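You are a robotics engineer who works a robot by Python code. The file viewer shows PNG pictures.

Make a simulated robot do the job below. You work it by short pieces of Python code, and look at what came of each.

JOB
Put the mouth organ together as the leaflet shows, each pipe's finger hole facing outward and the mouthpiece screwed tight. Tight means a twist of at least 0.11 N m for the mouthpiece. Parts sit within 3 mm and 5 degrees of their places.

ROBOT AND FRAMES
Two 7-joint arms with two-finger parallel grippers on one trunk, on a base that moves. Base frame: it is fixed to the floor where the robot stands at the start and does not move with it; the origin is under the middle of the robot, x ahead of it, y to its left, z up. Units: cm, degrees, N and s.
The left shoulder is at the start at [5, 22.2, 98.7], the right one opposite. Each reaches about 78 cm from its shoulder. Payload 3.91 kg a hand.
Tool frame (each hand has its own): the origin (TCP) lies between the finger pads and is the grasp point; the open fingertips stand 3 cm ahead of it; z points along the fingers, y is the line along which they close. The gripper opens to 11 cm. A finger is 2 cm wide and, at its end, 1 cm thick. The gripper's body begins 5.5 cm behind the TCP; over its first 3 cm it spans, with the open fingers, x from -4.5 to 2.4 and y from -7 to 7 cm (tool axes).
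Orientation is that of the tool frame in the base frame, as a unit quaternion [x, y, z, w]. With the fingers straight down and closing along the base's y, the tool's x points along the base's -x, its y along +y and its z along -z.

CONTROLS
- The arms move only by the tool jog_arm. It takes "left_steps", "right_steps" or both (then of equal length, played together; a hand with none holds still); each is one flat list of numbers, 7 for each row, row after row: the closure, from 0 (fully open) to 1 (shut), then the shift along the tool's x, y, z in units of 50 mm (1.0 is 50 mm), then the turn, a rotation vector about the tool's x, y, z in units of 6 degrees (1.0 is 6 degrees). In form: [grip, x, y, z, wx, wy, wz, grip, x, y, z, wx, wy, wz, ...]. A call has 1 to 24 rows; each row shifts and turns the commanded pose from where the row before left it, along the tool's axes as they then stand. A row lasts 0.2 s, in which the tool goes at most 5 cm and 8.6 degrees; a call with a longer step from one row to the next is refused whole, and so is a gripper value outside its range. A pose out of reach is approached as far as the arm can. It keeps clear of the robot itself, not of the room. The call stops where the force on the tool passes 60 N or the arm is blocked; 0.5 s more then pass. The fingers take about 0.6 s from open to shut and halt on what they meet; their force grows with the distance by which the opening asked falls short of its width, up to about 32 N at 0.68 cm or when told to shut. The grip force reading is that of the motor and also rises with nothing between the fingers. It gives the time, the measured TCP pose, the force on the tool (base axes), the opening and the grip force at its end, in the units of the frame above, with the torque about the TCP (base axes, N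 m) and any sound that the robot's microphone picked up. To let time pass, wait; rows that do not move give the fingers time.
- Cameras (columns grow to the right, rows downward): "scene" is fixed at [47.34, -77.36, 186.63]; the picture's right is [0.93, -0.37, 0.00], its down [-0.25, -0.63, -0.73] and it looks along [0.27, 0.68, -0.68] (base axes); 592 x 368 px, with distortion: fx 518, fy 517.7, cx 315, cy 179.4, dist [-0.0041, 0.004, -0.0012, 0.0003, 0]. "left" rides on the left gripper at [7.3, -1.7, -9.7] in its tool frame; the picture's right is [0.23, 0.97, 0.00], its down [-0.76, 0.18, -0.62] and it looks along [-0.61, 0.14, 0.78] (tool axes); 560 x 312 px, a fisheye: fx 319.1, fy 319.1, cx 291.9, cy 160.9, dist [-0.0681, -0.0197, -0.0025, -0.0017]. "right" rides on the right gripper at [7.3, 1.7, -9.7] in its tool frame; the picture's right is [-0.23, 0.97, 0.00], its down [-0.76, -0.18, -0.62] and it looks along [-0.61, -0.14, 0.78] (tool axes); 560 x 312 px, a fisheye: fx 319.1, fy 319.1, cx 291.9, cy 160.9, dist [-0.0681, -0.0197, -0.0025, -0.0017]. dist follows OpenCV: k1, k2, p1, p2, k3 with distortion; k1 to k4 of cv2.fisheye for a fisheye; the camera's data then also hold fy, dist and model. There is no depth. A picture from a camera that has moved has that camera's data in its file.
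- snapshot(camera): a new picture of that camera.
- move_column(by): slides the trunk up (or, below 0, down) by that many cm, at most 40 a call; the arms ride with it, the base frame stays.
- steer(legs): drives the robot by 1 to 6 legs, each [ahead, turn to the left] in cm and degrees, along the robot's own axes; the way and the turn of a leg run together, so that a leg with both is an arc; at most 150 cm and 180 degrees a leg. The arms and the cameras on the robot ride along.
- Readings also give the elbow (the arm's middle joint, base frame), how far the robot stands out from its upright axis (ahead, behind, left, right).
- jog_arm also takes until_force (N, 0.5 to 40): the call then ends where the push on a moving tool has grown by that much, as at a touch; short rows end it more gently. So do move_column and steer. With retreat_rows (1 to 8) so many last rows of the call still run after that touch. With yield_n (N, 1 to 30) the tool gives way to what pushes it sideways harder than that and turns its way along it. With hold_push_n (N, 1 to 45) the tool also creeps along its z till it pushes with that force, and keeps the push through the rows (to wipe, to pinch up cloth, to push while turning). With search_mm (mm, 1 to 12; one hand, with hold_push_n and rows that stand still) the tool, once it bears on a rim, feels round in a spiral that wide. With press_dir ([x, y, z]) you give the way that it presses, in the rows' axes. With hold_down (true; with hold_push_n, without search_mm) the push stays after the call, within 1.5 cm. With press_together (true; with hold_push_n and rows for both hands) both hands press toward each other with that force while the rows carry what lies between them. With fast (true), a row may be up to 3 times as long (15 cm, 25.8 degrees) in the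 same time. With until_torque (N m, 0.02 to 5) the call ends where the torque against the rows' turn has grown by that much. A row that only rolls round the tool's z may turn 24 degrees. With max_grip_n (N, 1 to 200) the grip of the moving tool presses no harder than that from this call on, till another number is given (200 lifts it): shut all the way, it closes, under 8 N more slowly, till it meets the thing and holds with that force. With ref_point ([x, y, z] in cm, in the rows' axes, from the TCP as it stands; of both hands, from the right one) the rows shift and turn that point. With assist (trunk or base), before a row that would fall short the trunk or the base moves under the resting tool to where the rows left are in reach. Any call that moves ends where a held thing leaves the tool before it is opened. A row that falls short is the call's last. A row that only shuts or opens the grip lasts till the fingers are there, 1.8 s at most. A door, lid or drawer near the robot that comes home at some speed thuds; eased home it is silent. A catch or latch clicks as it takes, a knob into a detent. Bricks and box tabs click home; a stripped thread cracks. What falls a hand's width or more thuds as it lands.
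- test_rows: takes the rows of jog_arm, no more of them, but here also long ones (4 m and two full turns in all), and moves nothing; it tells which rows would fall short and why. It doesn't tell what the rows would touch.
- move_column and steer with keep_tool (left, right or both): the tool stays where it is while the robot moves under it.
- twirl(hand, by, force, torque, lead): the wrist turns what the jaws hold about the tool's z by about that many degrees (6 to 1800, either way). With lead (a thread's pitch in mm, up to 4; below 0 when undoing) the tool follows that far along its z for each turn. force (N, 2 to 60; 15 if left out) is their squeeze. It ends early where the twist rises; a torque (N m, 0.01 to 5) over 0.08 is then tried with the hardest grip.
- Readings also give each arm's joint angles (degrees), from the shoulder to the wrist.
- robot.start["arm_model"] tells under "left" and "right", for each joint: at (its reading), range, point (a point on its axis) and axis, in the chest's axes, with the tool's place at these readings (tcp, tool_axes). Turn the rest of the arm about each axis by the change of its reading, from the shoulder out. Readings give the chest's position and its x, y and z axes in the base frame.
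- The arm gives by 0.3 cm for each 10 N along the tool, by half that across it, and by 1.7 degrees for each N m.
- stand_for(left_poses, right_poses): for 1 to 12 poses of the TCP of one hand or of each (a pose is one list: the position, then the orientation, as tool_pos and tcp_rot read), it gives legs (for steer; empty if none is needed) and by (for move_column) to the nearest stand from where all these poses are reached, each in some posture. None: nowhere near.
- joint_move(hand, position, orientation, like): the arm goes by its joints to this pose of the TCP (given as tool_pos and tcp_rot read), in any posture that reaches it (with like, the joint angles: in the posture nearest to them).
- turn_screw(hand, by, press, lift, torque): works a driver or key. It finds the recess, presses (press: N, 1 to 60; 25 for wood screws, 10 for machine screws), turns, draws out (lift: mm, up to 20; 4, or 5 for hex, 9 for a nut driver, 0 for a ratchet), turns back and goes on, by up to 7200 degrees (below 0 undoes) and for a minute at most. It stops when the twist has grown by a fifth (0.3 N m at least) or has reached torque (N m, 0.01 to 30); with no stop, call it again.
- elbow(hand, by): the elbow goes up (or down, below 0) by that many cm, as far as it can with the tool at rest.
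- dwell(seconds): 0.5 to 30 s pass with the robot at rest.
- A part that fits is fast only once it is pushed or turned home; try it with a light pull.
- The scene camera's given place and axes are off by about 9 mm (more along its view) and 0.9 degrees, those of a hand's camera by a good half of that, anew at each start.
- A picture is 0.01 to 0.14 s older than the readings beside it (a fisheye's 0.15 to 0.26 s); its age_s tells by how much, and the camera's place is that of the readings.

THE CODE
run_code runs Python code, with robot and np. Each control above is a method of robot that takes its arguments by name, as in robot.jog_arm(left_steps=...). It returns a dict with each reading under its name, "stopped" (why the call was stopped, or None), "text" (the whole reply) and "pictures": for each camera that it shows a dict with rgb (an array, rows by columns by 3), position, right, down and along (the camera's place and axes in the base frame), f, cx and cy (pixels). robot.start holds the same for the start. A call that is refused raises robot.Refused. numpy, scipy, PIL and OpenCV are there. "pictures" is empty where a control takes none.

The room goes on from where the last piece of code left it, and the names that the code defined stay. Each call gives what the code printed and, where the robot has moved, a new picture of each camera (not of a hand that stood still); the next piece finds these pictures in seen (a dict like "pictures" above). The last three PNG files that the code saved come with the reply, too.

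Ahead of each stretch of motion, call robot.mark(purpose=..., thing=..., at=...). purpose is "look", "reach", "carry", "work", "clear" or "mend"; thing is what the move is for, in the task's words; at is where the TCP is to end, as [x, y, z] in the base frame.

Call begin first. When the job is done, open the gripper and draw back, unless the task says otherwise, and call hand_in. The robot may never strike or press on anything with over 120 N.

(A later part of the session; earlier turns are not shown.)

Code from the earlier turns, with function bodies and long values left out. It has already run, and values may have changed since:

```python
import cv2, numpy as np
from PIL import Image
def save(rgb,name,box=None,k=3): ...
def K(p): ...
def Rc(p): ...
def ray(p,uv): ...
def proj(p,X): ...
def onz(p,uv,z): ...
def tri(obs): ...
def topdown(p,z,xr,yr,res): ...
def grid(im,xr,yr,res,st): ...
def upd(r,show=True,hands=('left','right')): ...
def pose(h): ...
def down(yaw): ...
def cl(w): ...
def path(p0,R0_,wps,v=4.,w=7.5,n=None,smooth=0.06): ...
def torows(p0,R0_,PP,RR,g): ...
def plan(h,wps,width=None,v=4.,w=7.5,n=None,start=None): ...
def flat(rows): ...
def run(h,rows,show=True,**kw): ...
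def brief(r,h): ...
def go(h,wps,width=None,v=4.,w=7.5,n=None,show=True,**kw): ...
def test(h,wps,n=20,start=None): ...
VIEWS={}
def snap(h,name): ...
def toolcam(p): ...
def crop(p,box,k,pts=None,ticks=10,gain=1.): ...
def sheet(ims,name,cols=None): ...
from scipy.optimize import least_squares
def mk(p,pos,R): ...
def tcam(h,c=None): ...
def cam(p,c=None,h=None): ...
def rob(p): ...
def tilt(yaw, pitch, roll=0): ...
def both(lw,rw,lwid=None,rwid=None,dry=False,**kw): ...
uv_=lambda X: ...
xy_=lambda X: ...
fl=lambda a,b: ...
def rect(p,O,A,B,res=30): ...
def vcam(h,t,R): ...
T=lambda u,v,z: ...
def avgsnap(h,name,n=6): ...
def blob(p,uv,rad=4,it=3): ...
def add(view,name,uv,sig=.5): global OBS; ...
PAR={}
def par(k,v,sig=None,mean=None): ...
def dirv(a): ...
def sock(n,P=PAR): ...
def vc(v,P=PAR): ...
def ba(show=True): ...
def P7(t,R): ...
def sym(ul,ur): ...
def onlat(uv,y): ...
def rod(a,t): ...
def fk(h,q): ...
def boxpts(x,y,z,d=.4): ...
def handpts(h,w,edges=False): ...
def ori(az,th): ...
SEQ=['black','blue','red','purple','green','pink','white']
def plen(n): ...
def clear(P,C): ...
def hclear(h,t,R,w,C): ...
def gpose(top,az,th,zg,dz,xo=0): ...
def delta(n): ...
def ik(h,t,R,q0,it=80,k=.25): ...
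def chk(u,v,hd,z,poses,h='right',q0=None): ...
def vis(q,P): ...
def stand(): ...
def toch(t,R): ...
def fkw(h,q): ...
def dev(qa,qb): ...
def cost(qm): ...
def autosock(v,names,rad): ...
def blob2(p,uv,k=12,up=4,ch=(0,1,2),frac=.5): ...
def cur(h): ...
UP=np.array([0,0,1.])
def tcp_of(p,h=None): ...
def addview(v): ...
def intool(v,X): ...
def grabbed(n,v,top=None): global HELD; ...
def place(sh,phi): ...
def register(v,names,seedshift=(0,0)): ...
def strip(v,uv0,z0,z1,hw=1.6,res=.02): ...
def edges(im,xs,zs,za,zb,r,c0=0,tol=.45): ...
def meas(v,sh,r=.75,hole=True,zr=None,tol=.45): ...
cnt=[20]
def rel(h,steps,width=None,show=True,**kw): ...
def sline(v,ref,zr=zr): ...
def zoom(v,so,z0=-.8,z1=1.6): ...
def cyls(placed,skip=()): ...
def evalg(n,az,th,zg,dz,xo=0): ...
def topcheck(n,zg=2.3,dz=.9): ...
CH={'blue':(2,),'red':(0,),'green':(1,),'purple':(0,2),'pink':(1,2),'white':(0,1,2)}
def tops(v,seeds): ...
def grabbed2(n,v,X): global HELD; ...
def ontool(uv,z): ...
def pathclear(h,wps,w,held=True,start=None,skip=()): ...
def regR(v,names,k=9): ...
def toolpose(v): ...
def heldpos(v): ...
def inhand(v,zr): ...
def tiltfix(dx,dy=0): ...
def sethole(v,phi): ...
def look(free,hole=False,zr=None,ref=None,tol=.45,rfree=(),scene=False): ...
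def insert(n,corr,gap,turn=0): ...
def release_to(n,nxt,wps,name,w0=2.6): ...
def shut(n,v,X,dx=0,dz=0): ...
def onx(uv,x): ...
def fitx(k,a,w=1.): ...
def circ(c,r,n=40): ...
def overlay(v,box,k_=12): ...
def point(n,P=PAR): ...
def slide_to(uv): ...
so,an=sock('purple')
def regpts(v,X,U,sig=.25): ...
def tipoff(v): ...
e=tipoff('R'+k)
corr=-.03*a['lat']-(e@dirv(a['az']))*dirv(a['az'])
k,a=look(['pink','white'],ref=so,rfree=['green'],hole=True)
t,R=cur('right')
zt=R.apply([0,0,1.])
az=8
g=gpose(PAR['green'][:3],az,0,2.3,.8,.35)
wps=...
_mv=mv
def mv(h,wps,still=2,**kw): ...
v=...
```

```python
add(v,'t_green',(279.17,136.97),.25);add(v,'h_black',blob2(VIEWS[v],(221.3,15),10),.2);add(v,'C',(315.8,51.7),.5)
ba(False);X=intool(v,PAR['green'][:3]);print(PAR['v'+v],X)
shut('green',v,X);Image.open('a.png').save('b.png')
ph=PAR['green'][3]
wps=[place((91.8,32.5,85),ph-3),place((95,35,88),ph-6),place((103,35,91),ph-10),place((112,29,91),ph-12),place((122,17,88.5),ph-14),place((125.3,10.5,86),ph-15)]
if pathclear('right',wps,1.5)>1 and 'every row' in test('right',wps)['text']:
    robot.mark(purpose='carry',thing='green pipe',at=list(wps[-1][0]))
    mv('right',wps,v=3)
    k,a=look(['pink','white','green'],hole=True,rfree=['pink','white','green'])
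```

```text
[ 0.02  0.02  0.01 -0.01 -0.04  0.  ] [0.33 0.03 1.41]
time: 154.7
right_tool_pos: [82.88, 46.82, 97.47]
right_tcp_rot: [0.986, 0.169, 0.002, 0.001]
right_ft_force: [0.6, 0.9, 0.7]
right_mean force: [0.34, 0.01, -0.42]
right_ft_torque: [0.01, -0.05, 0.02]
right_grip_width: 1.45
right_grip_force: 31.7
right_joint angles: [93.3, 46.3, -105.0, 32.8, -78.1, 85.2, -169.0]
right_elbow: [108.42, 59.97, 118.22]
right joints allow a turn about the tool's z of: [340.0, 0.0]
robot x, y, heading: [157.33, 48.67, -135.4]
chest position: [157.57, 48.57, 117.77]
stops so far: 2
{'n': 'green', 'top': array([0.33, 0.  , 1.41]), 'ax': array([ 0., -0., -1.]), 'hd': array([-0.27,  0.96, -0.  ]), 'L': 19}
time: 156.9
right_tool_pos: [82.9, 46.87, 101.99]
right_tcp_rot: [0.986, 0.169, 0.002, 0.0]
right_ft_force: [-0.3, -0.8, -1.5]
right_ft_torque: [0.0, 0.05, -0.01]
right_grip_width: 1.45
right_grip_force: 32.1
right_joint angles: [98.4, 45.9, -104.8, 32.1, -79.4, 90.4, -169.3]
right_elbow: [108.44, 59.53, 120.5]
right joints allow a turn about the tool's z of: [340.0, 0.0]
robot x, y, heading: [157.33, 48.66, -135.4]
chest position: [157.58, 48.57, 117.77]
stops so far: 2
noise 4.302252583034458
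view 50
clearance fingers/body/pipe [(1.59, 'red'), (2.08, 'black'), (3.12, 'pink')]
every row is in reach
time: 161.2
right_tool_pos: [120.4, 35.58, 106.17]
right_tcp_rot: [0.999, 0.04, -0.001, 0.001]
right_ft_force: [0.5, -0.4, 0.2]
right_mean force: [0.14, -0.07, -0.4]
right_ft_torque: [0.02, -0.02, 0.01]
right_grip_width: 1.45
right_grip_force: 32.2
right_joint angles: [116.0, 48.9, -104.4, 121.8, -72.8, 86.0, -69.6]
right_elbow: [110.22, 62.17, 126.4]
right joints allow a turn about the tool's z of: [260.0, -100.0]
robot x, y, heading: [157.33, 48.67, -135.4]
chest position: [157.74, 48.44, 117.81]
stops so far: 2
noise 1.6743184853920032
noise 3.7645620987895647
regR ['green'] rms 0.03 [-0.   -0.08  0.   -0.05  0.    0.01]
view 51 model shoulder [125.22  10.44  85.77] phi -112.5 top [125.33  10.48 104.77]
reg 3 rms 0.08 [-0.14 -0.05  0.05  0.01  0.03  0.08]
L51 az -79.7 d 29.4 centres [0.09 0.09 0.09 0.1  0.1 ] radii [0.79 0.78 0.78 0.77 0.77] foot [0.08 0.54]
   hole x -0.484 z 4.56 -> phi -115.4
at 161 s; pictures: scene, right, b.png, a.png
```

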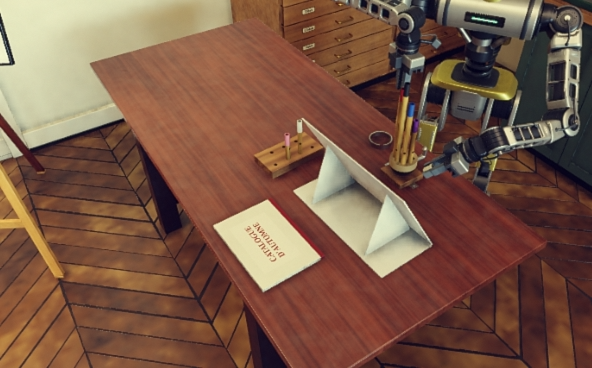

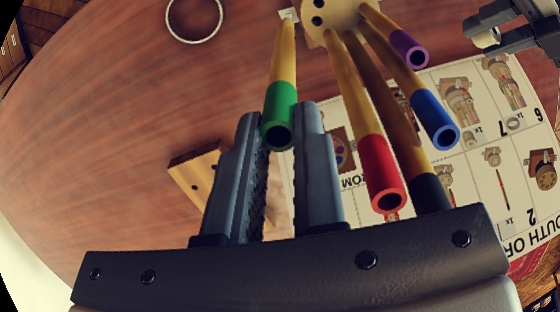

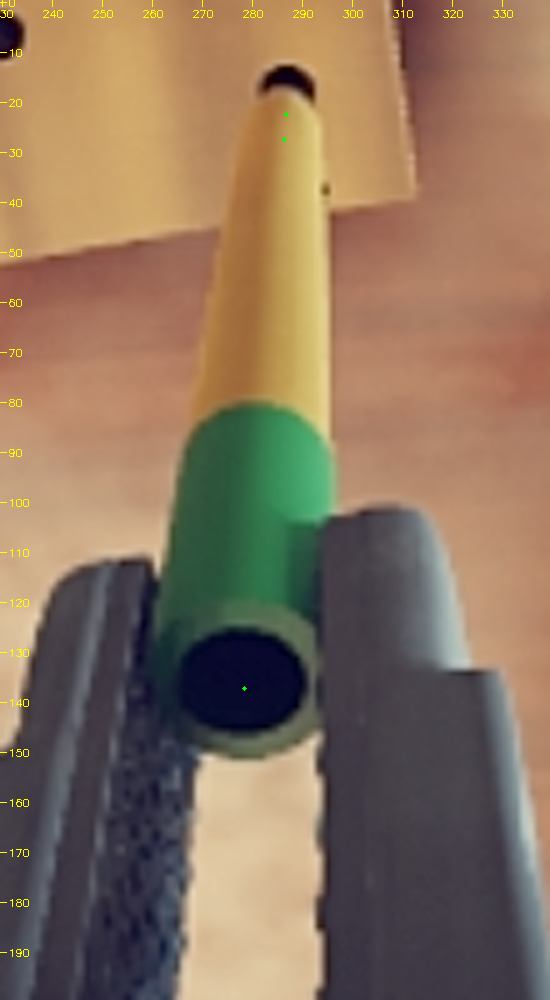

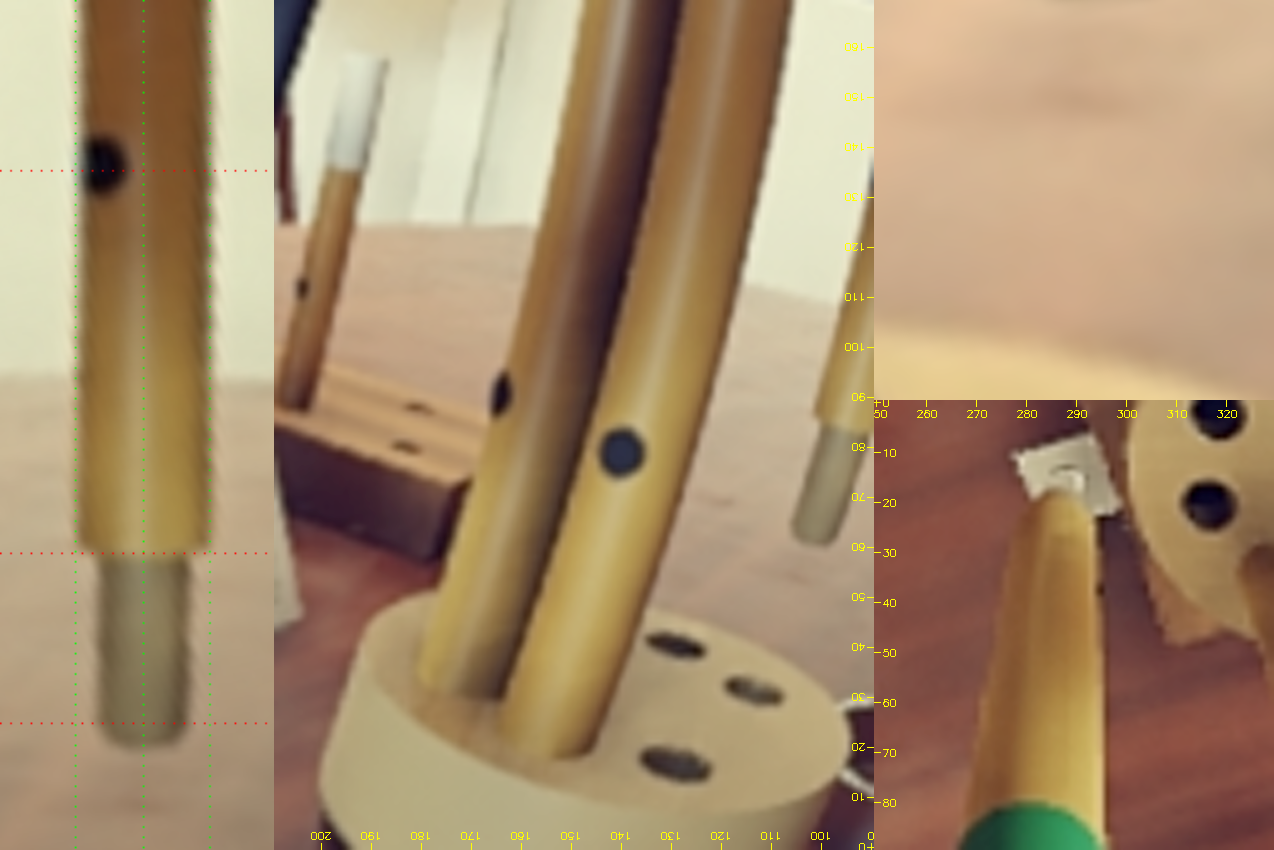

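```python
for v_,n,uv in(('R51','red',(388,201)),('R51','blue',(447,137)),('R51','purple',(416,56)),('R39','black',(385,164)),('R39','blue',(396,88)),('R40','black',(260,129))):
    b=blob2(VIEWS[v_],uv,18,ch=CH.get(n,(0,1,2)));q=sock(n)[0]+[0,0,round(plen(n))];print(v_,n,b,uv_(onz(vc(v_),b if b is not None and np.linalg.norm(b-uv)<3 else uv,q[2]))-q)
HELD['top']=HELD['top']+[.07,0,0];sethole('R'+k,-115.6)
inhand('R'+k,[(1,3),(5.5,8),(8,11),(11,14)])
so,an=sock('green')
tg=place(so+[0,0,2.65],an);wps=[place(so+[1.6,2.4,4.],an+80),place(so+[1.3,.8,3.6],an+8),tg]
st=toolpose('R'+k)
if pathclear('right',wps+[place(so,an)],1.5,start=st)>.3 and 'every row' in test('right',wps,n=24)['text']:
    robot.mark(purpose='carry',thing='green pipe',at=list(tg[0]))
    mv('right',wps,v=.9,w=8.3,start=st,until_force=4)
    k,a=look(['pink','white'],ref=so,rfree=['pink','white'])
    Image.open('a.png').save('b.png');overlay('R'+k,(235,0,325,55),8)
```

```text
R51 red [389.35 201.27] [-0.06 -0.06  0.  ]
R51 blue [446.2  137.43] [ 0.03 -0.03  0.  ]
R51 purple [417.02  57.46] [-0.    0.05  0.  ]
R39 black [386.91 165.57] [0.02 0.05 0.  ]
R39 blue [395.77  88.2 ] [ 0.03 -0.02  0.  ]
R40 black [259.93 128.82] [0.02 0.11 0.  ]
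right cam lat (tool) [ 0.28 -0.96 -0.  ] [0.07 0.05 0.07 0.05] [0.82 0.83 0.83 0.79] model top 0.08231683919505614
clearance fingers/body/pipe [(0.85, 'red'), (0.78, 'black'), (0.54, 'red')]
every row is in reach
time: 166.1
right_tool_pos: [120.23, 32.38, 104.97]
right_tcp_rot: [-0.256, 0.967, 0.001, 0.003]
right_ft_force: [-0.6, -0.6, -0.6]
right_mean force: [-0.25, 0.24, 0.21]
right_ft_torque: [0.01, -0.02, 0.01]
right_grip_width: 1.45
right_grip_force: 31.6
right_joint angles: [125.3, 39.8, -119.1, 116.4, -67.5, 74.7, 81.7]
right_elbow: [111.52, 59.05, 130.77]
right joints allow a turn about the tool's z of: [100.0, -260.0]
robot x, y, heading: [157.33, 48.67, -135.4]
chest position: [157.54, 48.56, 117.71]
stops so far: 2
noise 3.11794402524617
noise 5.832471946330982
no sockets
view 52 model shoulder [124.07   7.6   84.55] phi 89.5 top [123.91   7.54 103.55]
model tip - socket [0.13 0.15 0.55]
reg 2 rms 0.08 [-0.12 -0.04  0.02 -0.01  0.02  0.04]
L52 az -75.8 d 26.8 centres [0.13 0.13 0.12 0.12 0.1 ] radii [0.76 0.76 0.76 0.75 0.75] foot [0.12 0.53]
model lateral 0.163 along -0.112
tip-socket [0.13 0.15 0.55] top [123.91   7.54 103.55] phi 89.51687905081586
at 166 s; pictures: scene, right, b.png, a.png
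```

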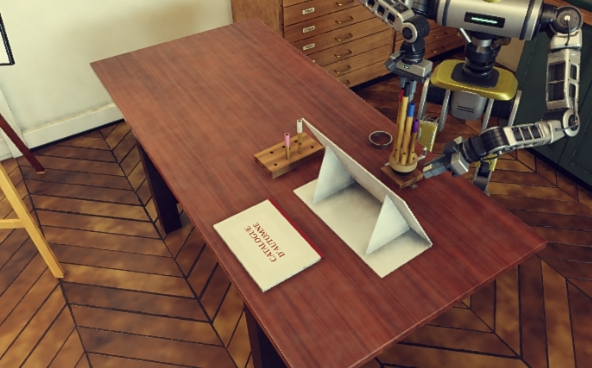

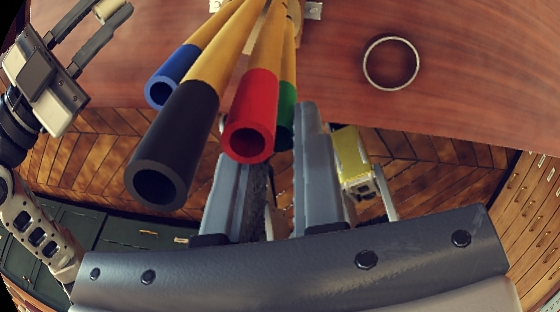

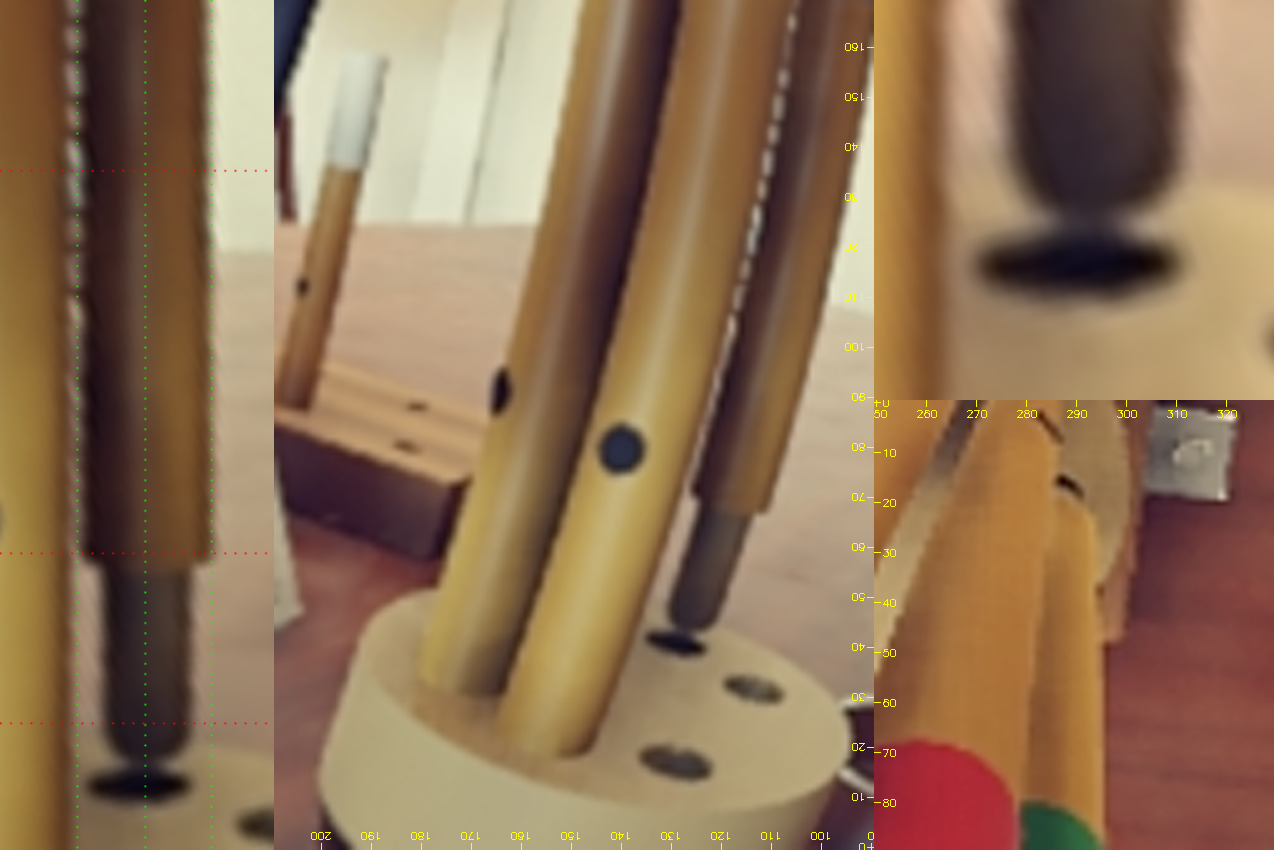

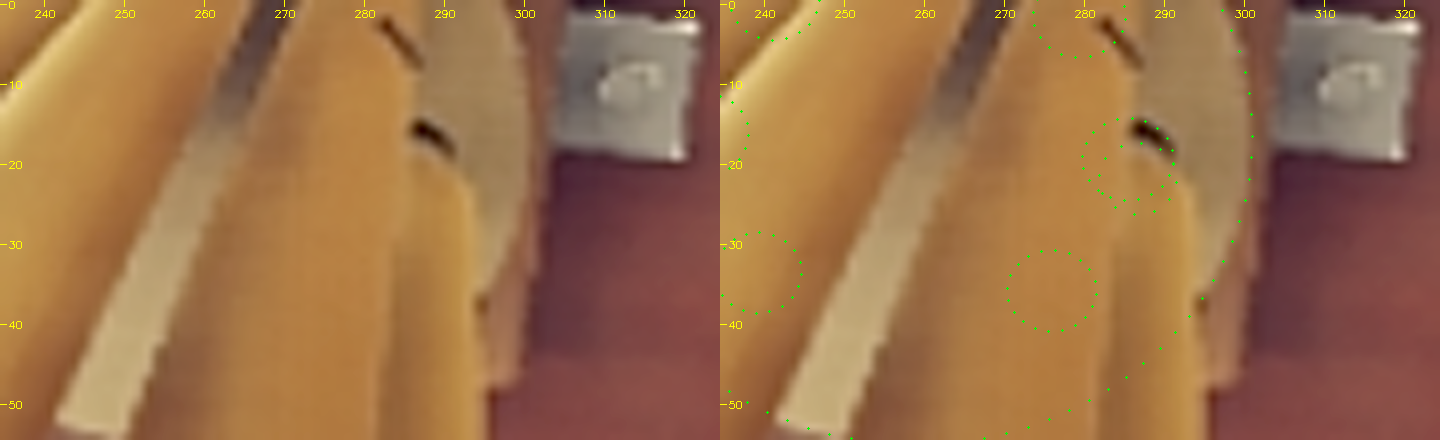

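```python
xb=intool('R'+k,sock('black')[0]+[0,0,28]);print('black top in tool',xb,ontool((156.5,185),xb[2]))
if xb[0]>3.7:
    ok=insert('green',[-.095,-.12],.4)
    k,a=look(['pink','white'],ref=so)
```

```text
black top in tool [ 3.88 -1.85 -4.87] [ 3.82 -1.84 -4.87]
time: 169.7
right_tool_pos: [120.2, 32.24, 102.24]
right_tcp_rot: [-0.257, 0.966, 0.0, 0.002]
right_ft_force: [-0.1, 1.0, 0.7]
right_ft_torque: [0.02, 0.01, 0.04]
right_grip_width: 1.44
right_grip_force: 31.9
right_joint angles: [122.0, 39.0, -120.7, 116.8, -71.3, 71.7, 83.1]
right_elbow: [111.09, 58.46, 129.67]
right joints allow a turn about the tool's z of: [100.0, -260.0]
robot x, y, heading: [157.33, 48.66, -135.4]
chest position: [157.54, 48.57, 117.71]
stops so far: 2
stopped in row 7 (right hand): the force on the tool changed by as much as was asked; the commanded pose now lies on the row's line, as far along as the tool got
went down 2.6960500487780195
noise 5.4794625975950675
noise 3.23667574942761
view 53 model shoulder [123.99   7.37  81.87] phi 89.6 top [123.86   7.33 100.87]
model tip - socket [ 0.04 -0.09 -2.14]
reg 2 rms 0.16 [-0.14 -0.06 -0.   -0.02  0.02  0.04]
L53 az -75.8 d 26.8 centres [-0.01 -0.05 -0.06 -0.02 -0.02] radii [0.81 0.83 0.84 0.79 0.76] foot [-0.3  0.5]
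model lateral 0.021 along 0.095
at 170 s; pictures: scene, right, a.png
```

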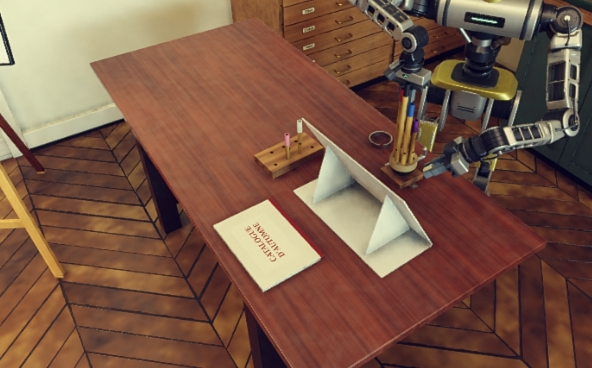

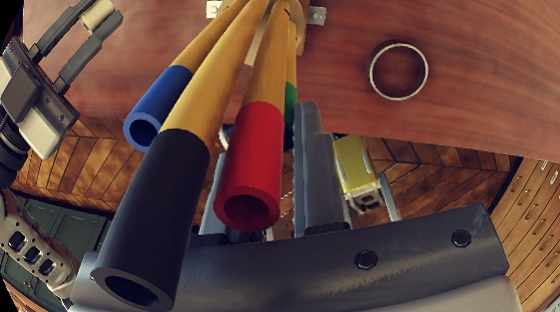

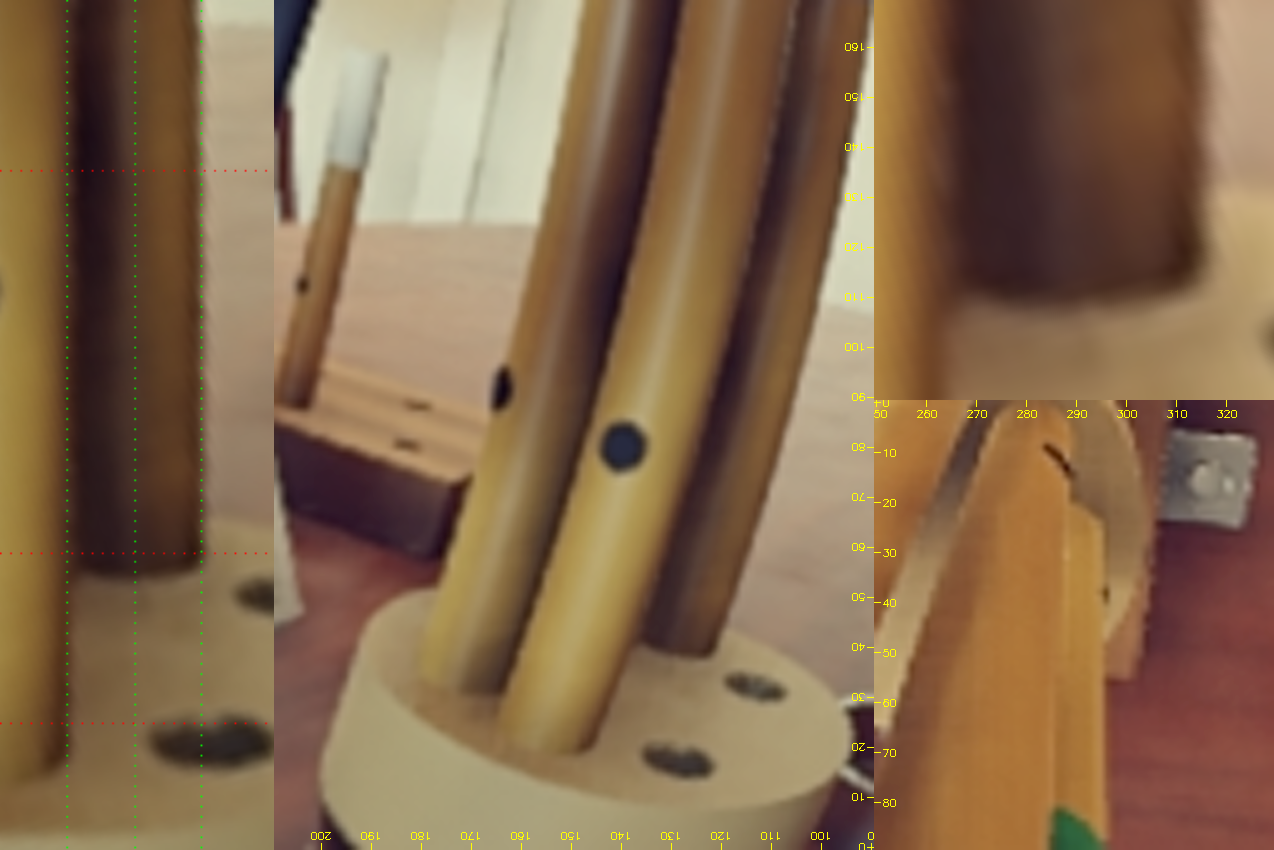

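```python
C=cyls(SEQ[:5],['pink'])
for az in(2,6,10):
    for th in(24,27,30):
        for xo in(0,.15):
            e=evalg('pink',az,th,2.1,1.,xo);print(az,th,xo,hclear('right',*e[0],1.5,C),e[3:])
```

```text
2 24 0 [(1.3, 'white'), (1.96, 'white')] ([(0.11, 'purple'), (1.02, 'green')], (0.33, 'purple'))
2 24 0.15 [(1.44, 'white'), (2.02, 'white')] ([(-0.02, 'purple'), (0.88, 'green')], (0.23, 'purple'))
2 27 0 [(1.02, 'white'), (1.68, 'white')] ([(0.09, 'purple'), (1.43, 'green')], (0.31, 'purple'))
2 27 0.15 [(1.17, 'white'), (1.75, 'white')] ([(-0.03, 'purple'), (1.3, 'green')], (0.22, 'purple'))
2 30 0 [(0.76, 'white'), (1.38, 'white')] ([(0.07, 'purple'), (1.84, 'green')], (0.3, 'purple'))
2 30 0.15 [(0.9, 'white'), (1.45, 'white')] ([(-0.04, 'purple'), (1.71, 'green')], (0.21, 'purple'))
6 24 0 [(1.3, 'white'), (1.96, 'white')] ([(0.19, 'purple'), (0.66, 'green')], (0.45, 'purple'))
6 24 0.15 [(1.44, 'white'), (2.02, 'white')] ([(0.08, 'purple'), (0.53, 'green')], (0.36, 'purple'))
6 27 0 [(1.02, 'white'), (1.68, 'white')] ([(0.18, 'purple'), (1.08, 'green')], (0.44, 'purple'))
6 27 0.15 [(1.16, 'white'), (1.75, 'white')] ([(0.07, 'purple'), (0.94, 'green')], (0.35, 'purple'))
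6 30 0 [(0.76, 'white'), (1.38, 'white')] ([(0.16, 'purple'), (1.49, 'green')], (0.42, 'purple'))
6 30 0.15 [(0.9, 'white'), (1.45, 'white')] ([(0.06, 'purple'), (1.36, 'green')], (0.34, 'purple'))
10 24 0 [(1.21, 'white'), (1.96, 'white')] ([(0.29, 'purple'), (0.31, 'green')], (0.57, 'purple'))
10 24 0.15 [(1.36, 'white'), (2.02, 'white')] ([(0.18, 'purple'), (0.18, 'green')], (0.49, 'purple'))
10 27 0 [(0.92, 'white'), (1.68, 'white')] ([(0.27, 'purple'), (0.72, 'green')], (0.56, 'purple'))
10 27 0.15 [(1.07, 'white'), (1.75, 'white')] ([(0.17, 'purple'), (0.59, 'green')], (0.48, 'purple'))
10 30 0 [(0.65, 'white'), (1.38, 'white')] ([(0.26, 'purple'), (1.13, 'green')], (0.55, 'purple'))
10 30 0.15 [(0.79, 'white'), (1.45, 'white')] ([(0.16, 'purple'), (1.0, 'green')], (0.47, 'purple'))
at 170 s; pictures: none, as the robot has not moved
```

```python
g=gpose(PAR['pink'][:3],8,28,2.3,1.15);t,R=cur('right');print(evalg('pink',8,28,2.3,1.15)[2:],hclear('right',*g,1.5,C))
wps=[(t+xy_([.3,.15,4.5]),R),(t+xy_([1.5,4.5,7]),ori(-155,0)),(T(116,20,108),ori(-85,5)),(T(105,27,103),ori(-20,20)),(g[0]+xy_([.5,0,7]),g[1]),g]
if release_to('green','pink',wps,'pink pipe'): v,X=topcheck('pink')
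```

```text
([(1.18, 'white'), (1.61, 'white')], [(0.3, 'purple'), (1.13, 'green')], (0.55, 'purple')) [(0.8, 'white'), (1.61, 'white')]
clearance fingers/body/pipe [(0.41, 'green'), (0.62, 'black'), (9, None)]
every row is in reach
noise 5.277398729103928
noise 3.6718292124542122
released view 54
time: 178.0
right_tool_pos: [89.09, 48.61, 87.79]
right_tcp_rot: [0.956, 0.163, -0.241, 0.04]
right_ft_force: [-0.1, 0.1, 0.3]
right_mean force: [-0.09, 0.21, -0.59]
right_ft_torque: [0.0, 0.0, 0.0]
right_grip_width: 3.24
right_grip_force: 0.1
right_joint angles: [97.1, 72.8, -124.3, 91.3, -115.9, 44.4, -120.3]
right_elbow: [111.24, 73.21, 117.7]
right joints allow a turn about the tool's z of: [300.0, -50.0]
robot x, y, heading: [157.33, 48.66, -135.4]
chest position: [157.61, 48.43, 117.47]
stops so far: 2
noise 1.7634543520234922
R55 pred [282.96 157.03] seen None top in tool: model [-0.65 -0.03  1.26] seen [-0.65 -0.03  1.26]
at 178 s; pictures: scene, right, a.png
```

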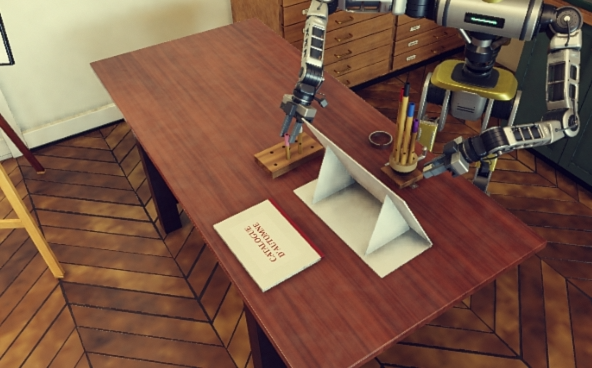

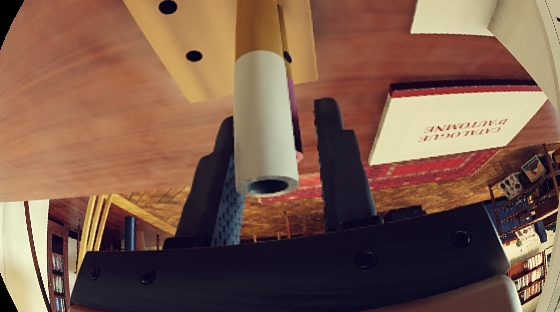

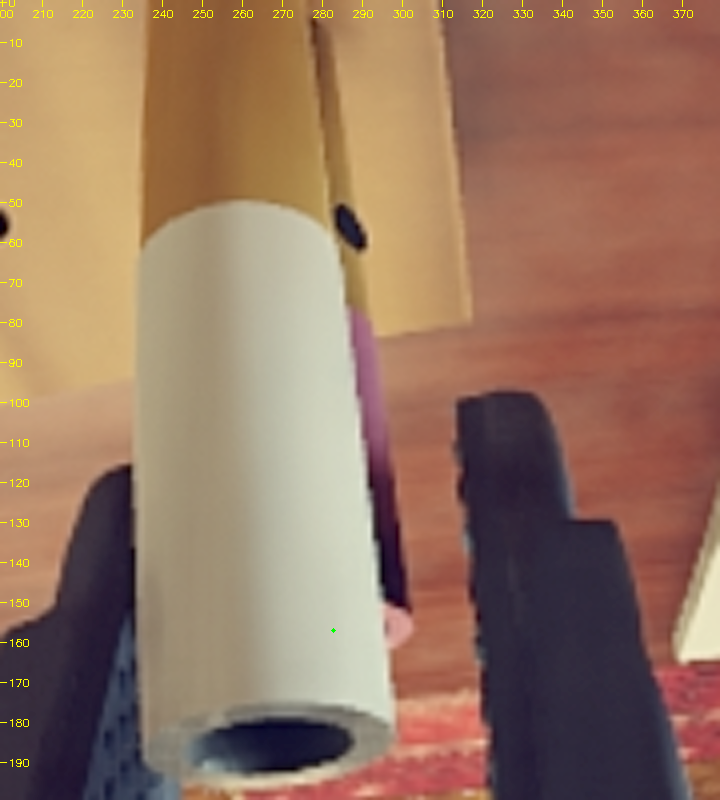

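```python
add(v,'t_pink',(283.9,157),.6);add(v,'t_white',(267.5,185.8),.5);add(v,'h_black',blob2(VIEWS[v],(194,56),12),.2);add(v,'C',(317.5,79.7),.5);add(v,'f_pink',(287.1,56.2),.3);add(v,'h_blue',blob2(VIEWS[v],(167.5,7),14),.4)
ba(False);X=intool(v,PAR['pink'][:3]);print(PAR['v'+v],X,PAR['pink'],intool(v,PAR['white'][:3]))
shut('pink',v,X);Image.open('a.png').save('b.png')
ph=PAR['pink'][3]
wps=[place((96.3,33.2,85),ph),place((100,34.5,90),ph-3),place((106,32.5,93),ph-8),place((116,21,93),ph-10),place((126,12.2,91),ph-8),place((128.2,7,88),ph-3),place((128.2,3.4,85.5),ph)]
if pathclear('right',wps,1.5)>1 and 'every row' in test('right',wps)['text']:
    robot.mark(purpose='carry',thing='pink pipe',at=list(wps[-1][0]))
    mv('right',wps,v=2.6)
    k,a=look(['pink','white'],hole=True,rfree=['pink','white'])
```

```text
[-0.01  0.06 -0.01 -0.02  0.01  0.02] [-0.66  0.02  1.26] [ 95.93  29.61  87.   -56.07] [ 2.31  0.37 -3.78]
time: 179.2
right_tool_pos: [89.2, 48.8, 87.92]
right_tcp_rot: [0.956, 0.163, -0.241, 0.04]
right_ft_force: [-0.4, -0.8, 0.3]
right_mean force: [0.08, -0.3, -0.14]
right_ft_torque: [-0.01, -0.03, 0.0]
right_grip_width: 1.47
right_grip_force: 31.7
right_joint angles: [97.2, 72.9, -124.2, 91.5, -115.9, 44.6, -120.4]
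right_elbow: [111.25, 73.41, 117.76]
right joints allow a turn about the tool's z of: [300.0, -50.0]
robot x, y, heading: [157.33, 48.66, -135.4]
chest position: [157.6, 48.43, 117.46]
stops so far: 2
{'n': 'pink', 'top': array([-0.66,  0.  ,  1.26]), 'ax': array([-0.47, -0.  , -0.88]), 'hd': array([ 0.39,  0.9 , -0.21]), 'L': 10}
time: 181.5
right_tool_pos: [89.2, 48.68, 92.46]
right_tcp_rot: [0.956, 0.164, -0.241, 0.041]
right_ft_force: [-0.1, 0.7, 0.4]
right_ft_torque: [-0.02, -0.03, -0.02]
right_grip_width: 1.47
right_grip_force: 31.7
right_joint angles: [102.3, 76.2, -120.9, 95.0, -113.0, 52.0, -125.0]
right_elbow: [111.95, 74.68, 118.64]
right joints allow a turn about the tool's z of: [300.0, -50.0]
robot x, y, heading: [157.33, 48.66, -135.4]
chest position: [157.6, 48.43, 117.46]
stops so far: 2
noise 3.0751291477103844
view 56
clearance fingers/body/pipe [(1.25, 'green'), (2.45, 'red'), (2.13, 'green')]
every row is in reach
time: 187.2
right_tool_pos: [126.01, 29.57, 96.27]
right_tcp_rot: [0.957, 0.163, -0.238, 0.041]
right_ft_force: [-0.1, 0.5, -0.4]
right_mean force: [0.15, 0.18, -0.08]
right_ft_torque: [0.03, 0.03, -0.02]
right_grip_width: 1.47
right_grip_force: 31.8
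right_joint angles: [100.0, 22.6, -109.4, 128.8, -113.3, 91.0, -46.6]
right_elbow: [111.67, 48.1, 121.82]
right joints allow a turn about the tool's z of: [230.0, -130.0]
robot x, y, heading: [157.33, 48.66, -135.4]
chest position: [157.51, 48.49, 117.69]
stops so far: 2
noise 3.9663508495668753
noise 4.58028283534108
regR ['white'] rms 0.01 [-0.03  0.01  0.02  0.    0.01 -0.  ]
view 57 model shoulder [128.25   3.47  85.56] phi -56.0 top [128.18   3.48  95.56]
reg 2 rms 0.03 [-0.12 -0.04  0.03  0.    0.02  0.05]
L57 az -84.1 d 22.1 centres [0.08 0.07 0.07 0.06 0.05] radii [0.8  0.79 0.79 0.78 0.78] foot [0.08 0.54]
   hole x 0.346 z 4.47 -> phi -59.7
at 187 s; pictures: scene, right, b.png, a.png
```

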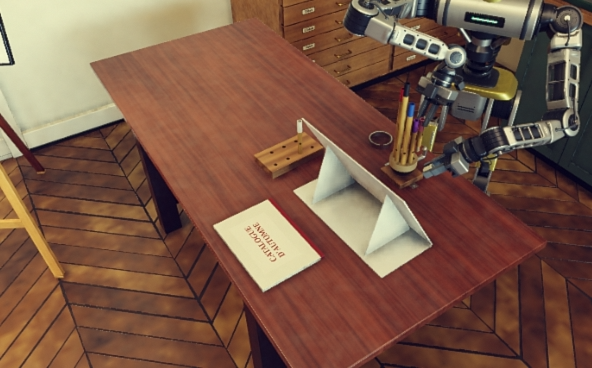

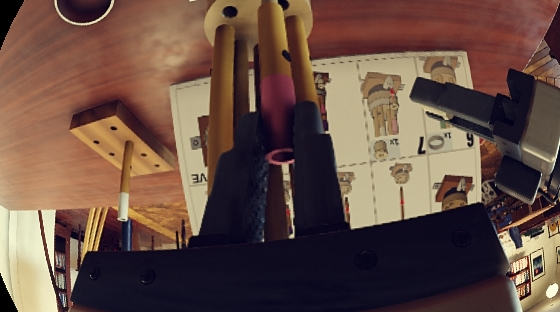

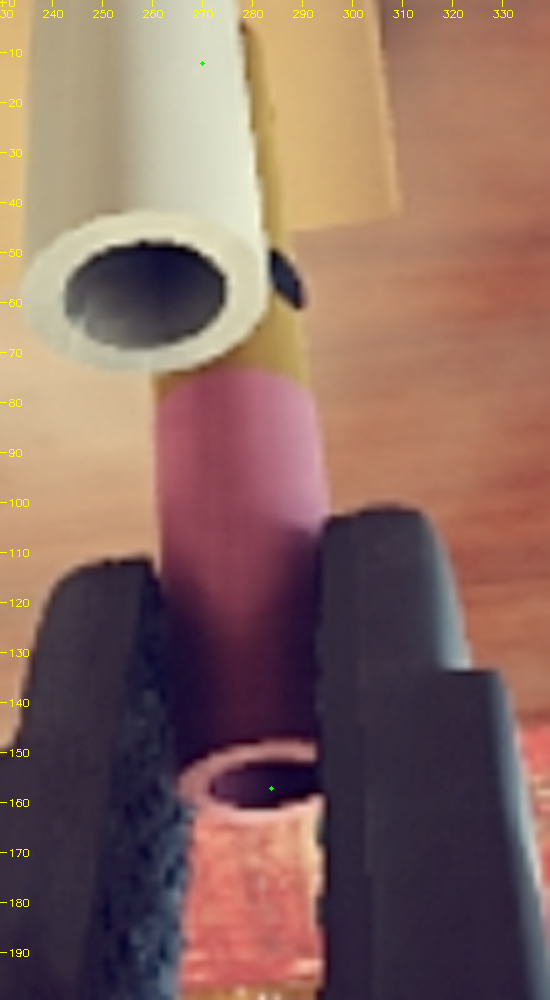

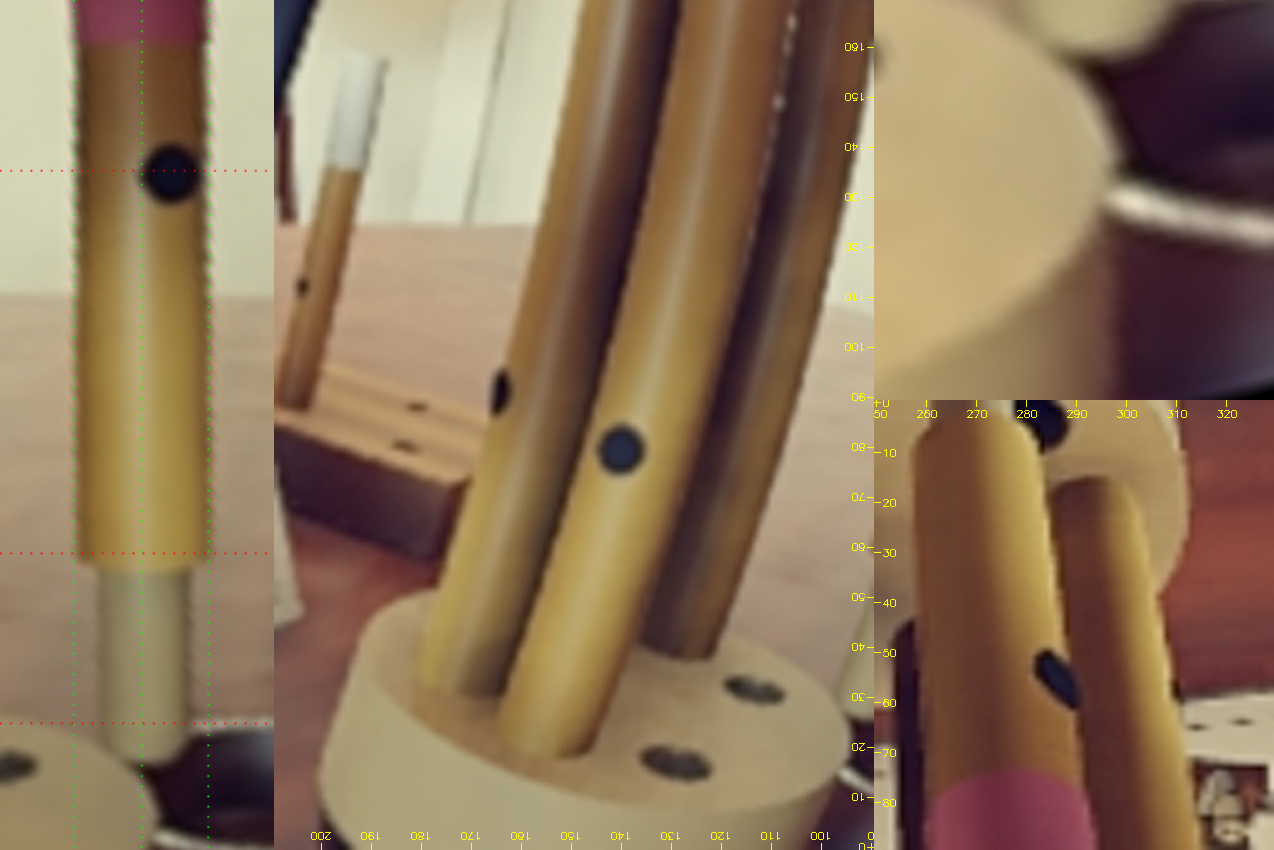

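```python
fitx(k,a);inhand('R'+k,[(.5,2),(2,3.2),(5,6)]);sh,phi,tp=heldpos('R'+k)
b=blob2(VIEWS['R'+k],(286.3,55.5),9);ctr=sh+(tp-sh)*.45
for rho in(.78,.81,.84):
    o=least_squares(lambda x:proj(vc('R'+k),xy_(ctr+rho*dirv(x[0])+x[1]*UP))-b,[-58,0]);print(b,rho,o.x)
sethole('R'+k,-59)
so,an=sock('pink')
tg=place(so+[0,0,2.65],an);wps=[place(so+[.7,.25,2.9],an),tg]
st=toolpose('R'+k)
if pathclear('right',wps+[place(so,an)],1.5,start=st)>.25:
    robot.mark(purpose='carry',thing='pink pipe',at=list(tg[0]))
    mv('right',wps,v=.8,w=6,start=st,until_force=4)
    k,a=look(['pink'],ref=so,rfree=['white'],hole=True)
    Image.open('a.png').save('b.png');overlay('R'+k,(205,0,325,55),6)
```

```text
dx 0.0605196970911473
right cam lat (tool) [ 0.15 -0.98 -0.08] [ 0.   -0.01  0.01] [0.8  0.79 0.81] model top 0.00012965216510952705
[290.05  55.32] 0.78 [-88.79  -0.41]
[290.05  55.32] 0.81 [-88.66  -0.41]
[290.05  55.32] 0.84 [-88.52  -0.41]
clearance fingers/body/pipe [(0.44, 'purple'), (0.98, 'green'), (0.54, 'purple')]
time: 189.0
right_tool_pos: [123.72, 28.55, 95.26]
right_tcp_rot: [0.929, 0.277, -0.238, 0.068]
right_ft_force: [-1.1, -0.7, -0.1]
right_mean force: [0.06, 0.25, -0.16]
right_ft_torque: [0.04, -0.02, 0.02]
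right_grip_width: 1.47
right_grip_force: 31.8
right_joint angles: [100.5, 28.0, -113.3, 129.0, -120.9, 82.5, -62.0]
right_elbow: [110.58, 50.76, 121.67]
right joints allow a turn about the tool's z of: [260.0, -130.0]
robot x, y, heading: [157.33, 48.67, -135.4]
chest position: [157.5, 48.5, 117.69]
stops so far: 2
noise 3.6499110661099725
noise 3.2140094877144003
no sockets
view 58 model shoulder [125.87   2.65  84.46] phi -45.4 top [125.88   2.62  94.46]
model tip - socket [-0.03 -0.02  0.46]
reg 1 rms 0.04 [-0.09 -0.03  0.02  0.    0.02  0.04]
L58 az -77.6 d 21.7 centres [0.05 0.05 0.06 0.07 0.06] radii [0.81 0.8  0.81 0.8  0.8 ] foot [-0.04  0.46]
   hole x 0.438 z 4.40 -> phi -46.0
model lateral -0.032 along 0.011
tip-socket [-0.03 -0.02  0.46] top [125.88   2.62  94.46] phi -45.37983325429426
at 189 s; pictures: scene, right, b.png, a.png
```

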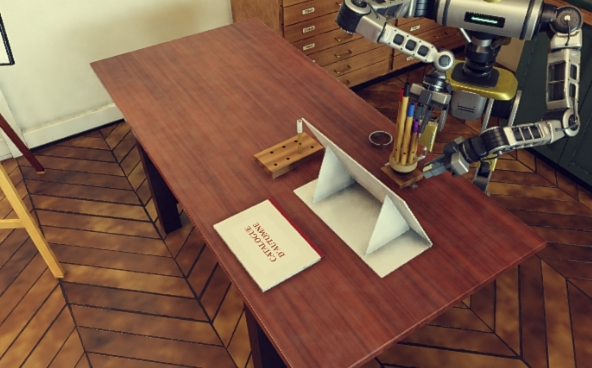

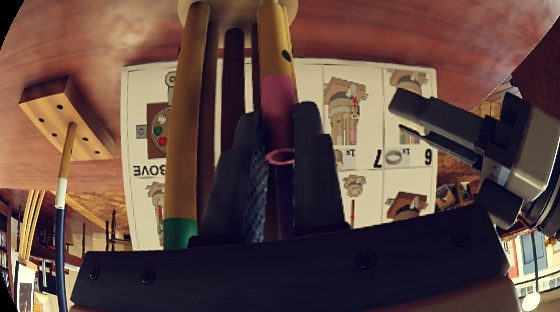

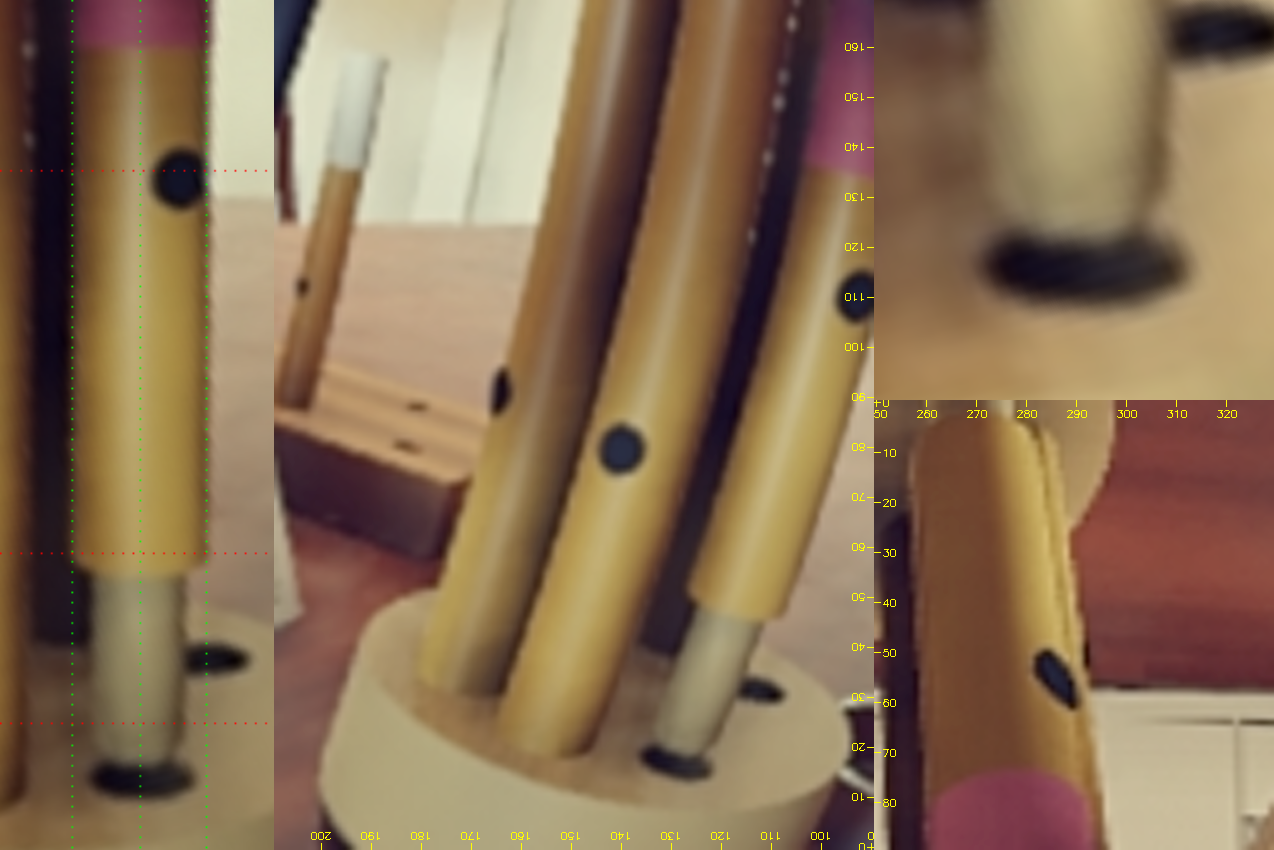

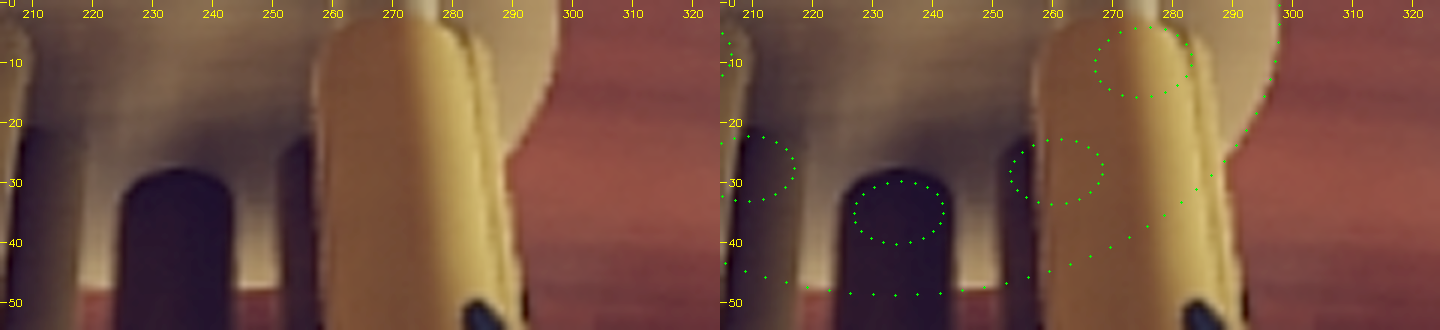

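```python
sh,phi,tp=heldpos('R'+k);ctr=sh+(tp-sh)*.45
for rho in(.78,.81,.84):
    o=least_squares(lambda x:proj(vc('R'+k),xy_(ctr+rho*dirv(x[0])+x[1]*UP))-[286.1,55.4],[-45,0]);print(rho,o.x)
ok=insert('pink',[.02,.01],.3)
k,a=look([],ref=so,hole=True) if False else (None,None)
cnt[0]+=1;k=str(cnt[0]);avgsnap('right','R'+k,3);avgsnap('left','L'+k,6);addview('L'+k);PAR['vL'+k]=PAR['vL53'].copy();a=meas('L'+k,so,r=.79)
sheet([a['im'],crop(VIEWS['L'+k],(80,0,210,170),5,gain=1.2)[::-1,::-1]],'a.png')
```

```text
0.78 [-43.17  -0.07]
0.81 [-40.    -0.02]
0.84 [-37.27   0.02]
time: 192.7
right_tool_pos: [123.88, 28.71, 92.63]
right_tcp_rot: [0.928, 0.275, -0.241, 0.067]
right_ft_force: [-0.5, -0.7, 1.5]
right_ft_torque: [-0.01, 0.01, -0.02]
right_grip_width: 1.47
right_grip_force: 32.1
right_joint angles: [97.0, 26.9, -115.9, 127.8, -125.9, 81.7, -60.1]
right_elbow: [110.79, 50.05, 120.52]
right joints allow a turn about the tool's z of: [270.0, -130.0]
robot x, y, heading: [157.33, 48.66, -135.4]
chest position: [157.51, 48.5, 117.68]
stops so far: 2
stopped in row 7 (right hand): the force on the tool changed by as much as was asked; the commanded pose now lies on the row's line, as far along as the tool got
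went down 2.582005566855244
noise 2.402008221183533
noise 3.893627154620731
L59 az -77.4 d 21.6 centres [0.28 0.11 0.19 0.2  0.21] radii [0.67 0.73 0.8  0.8  0.8 ] foot [0.55 0.4 ]
   hole x 0.419 z 4.45 -> phi -47.3
at 193 s; pictures: scene, right, a.png
```

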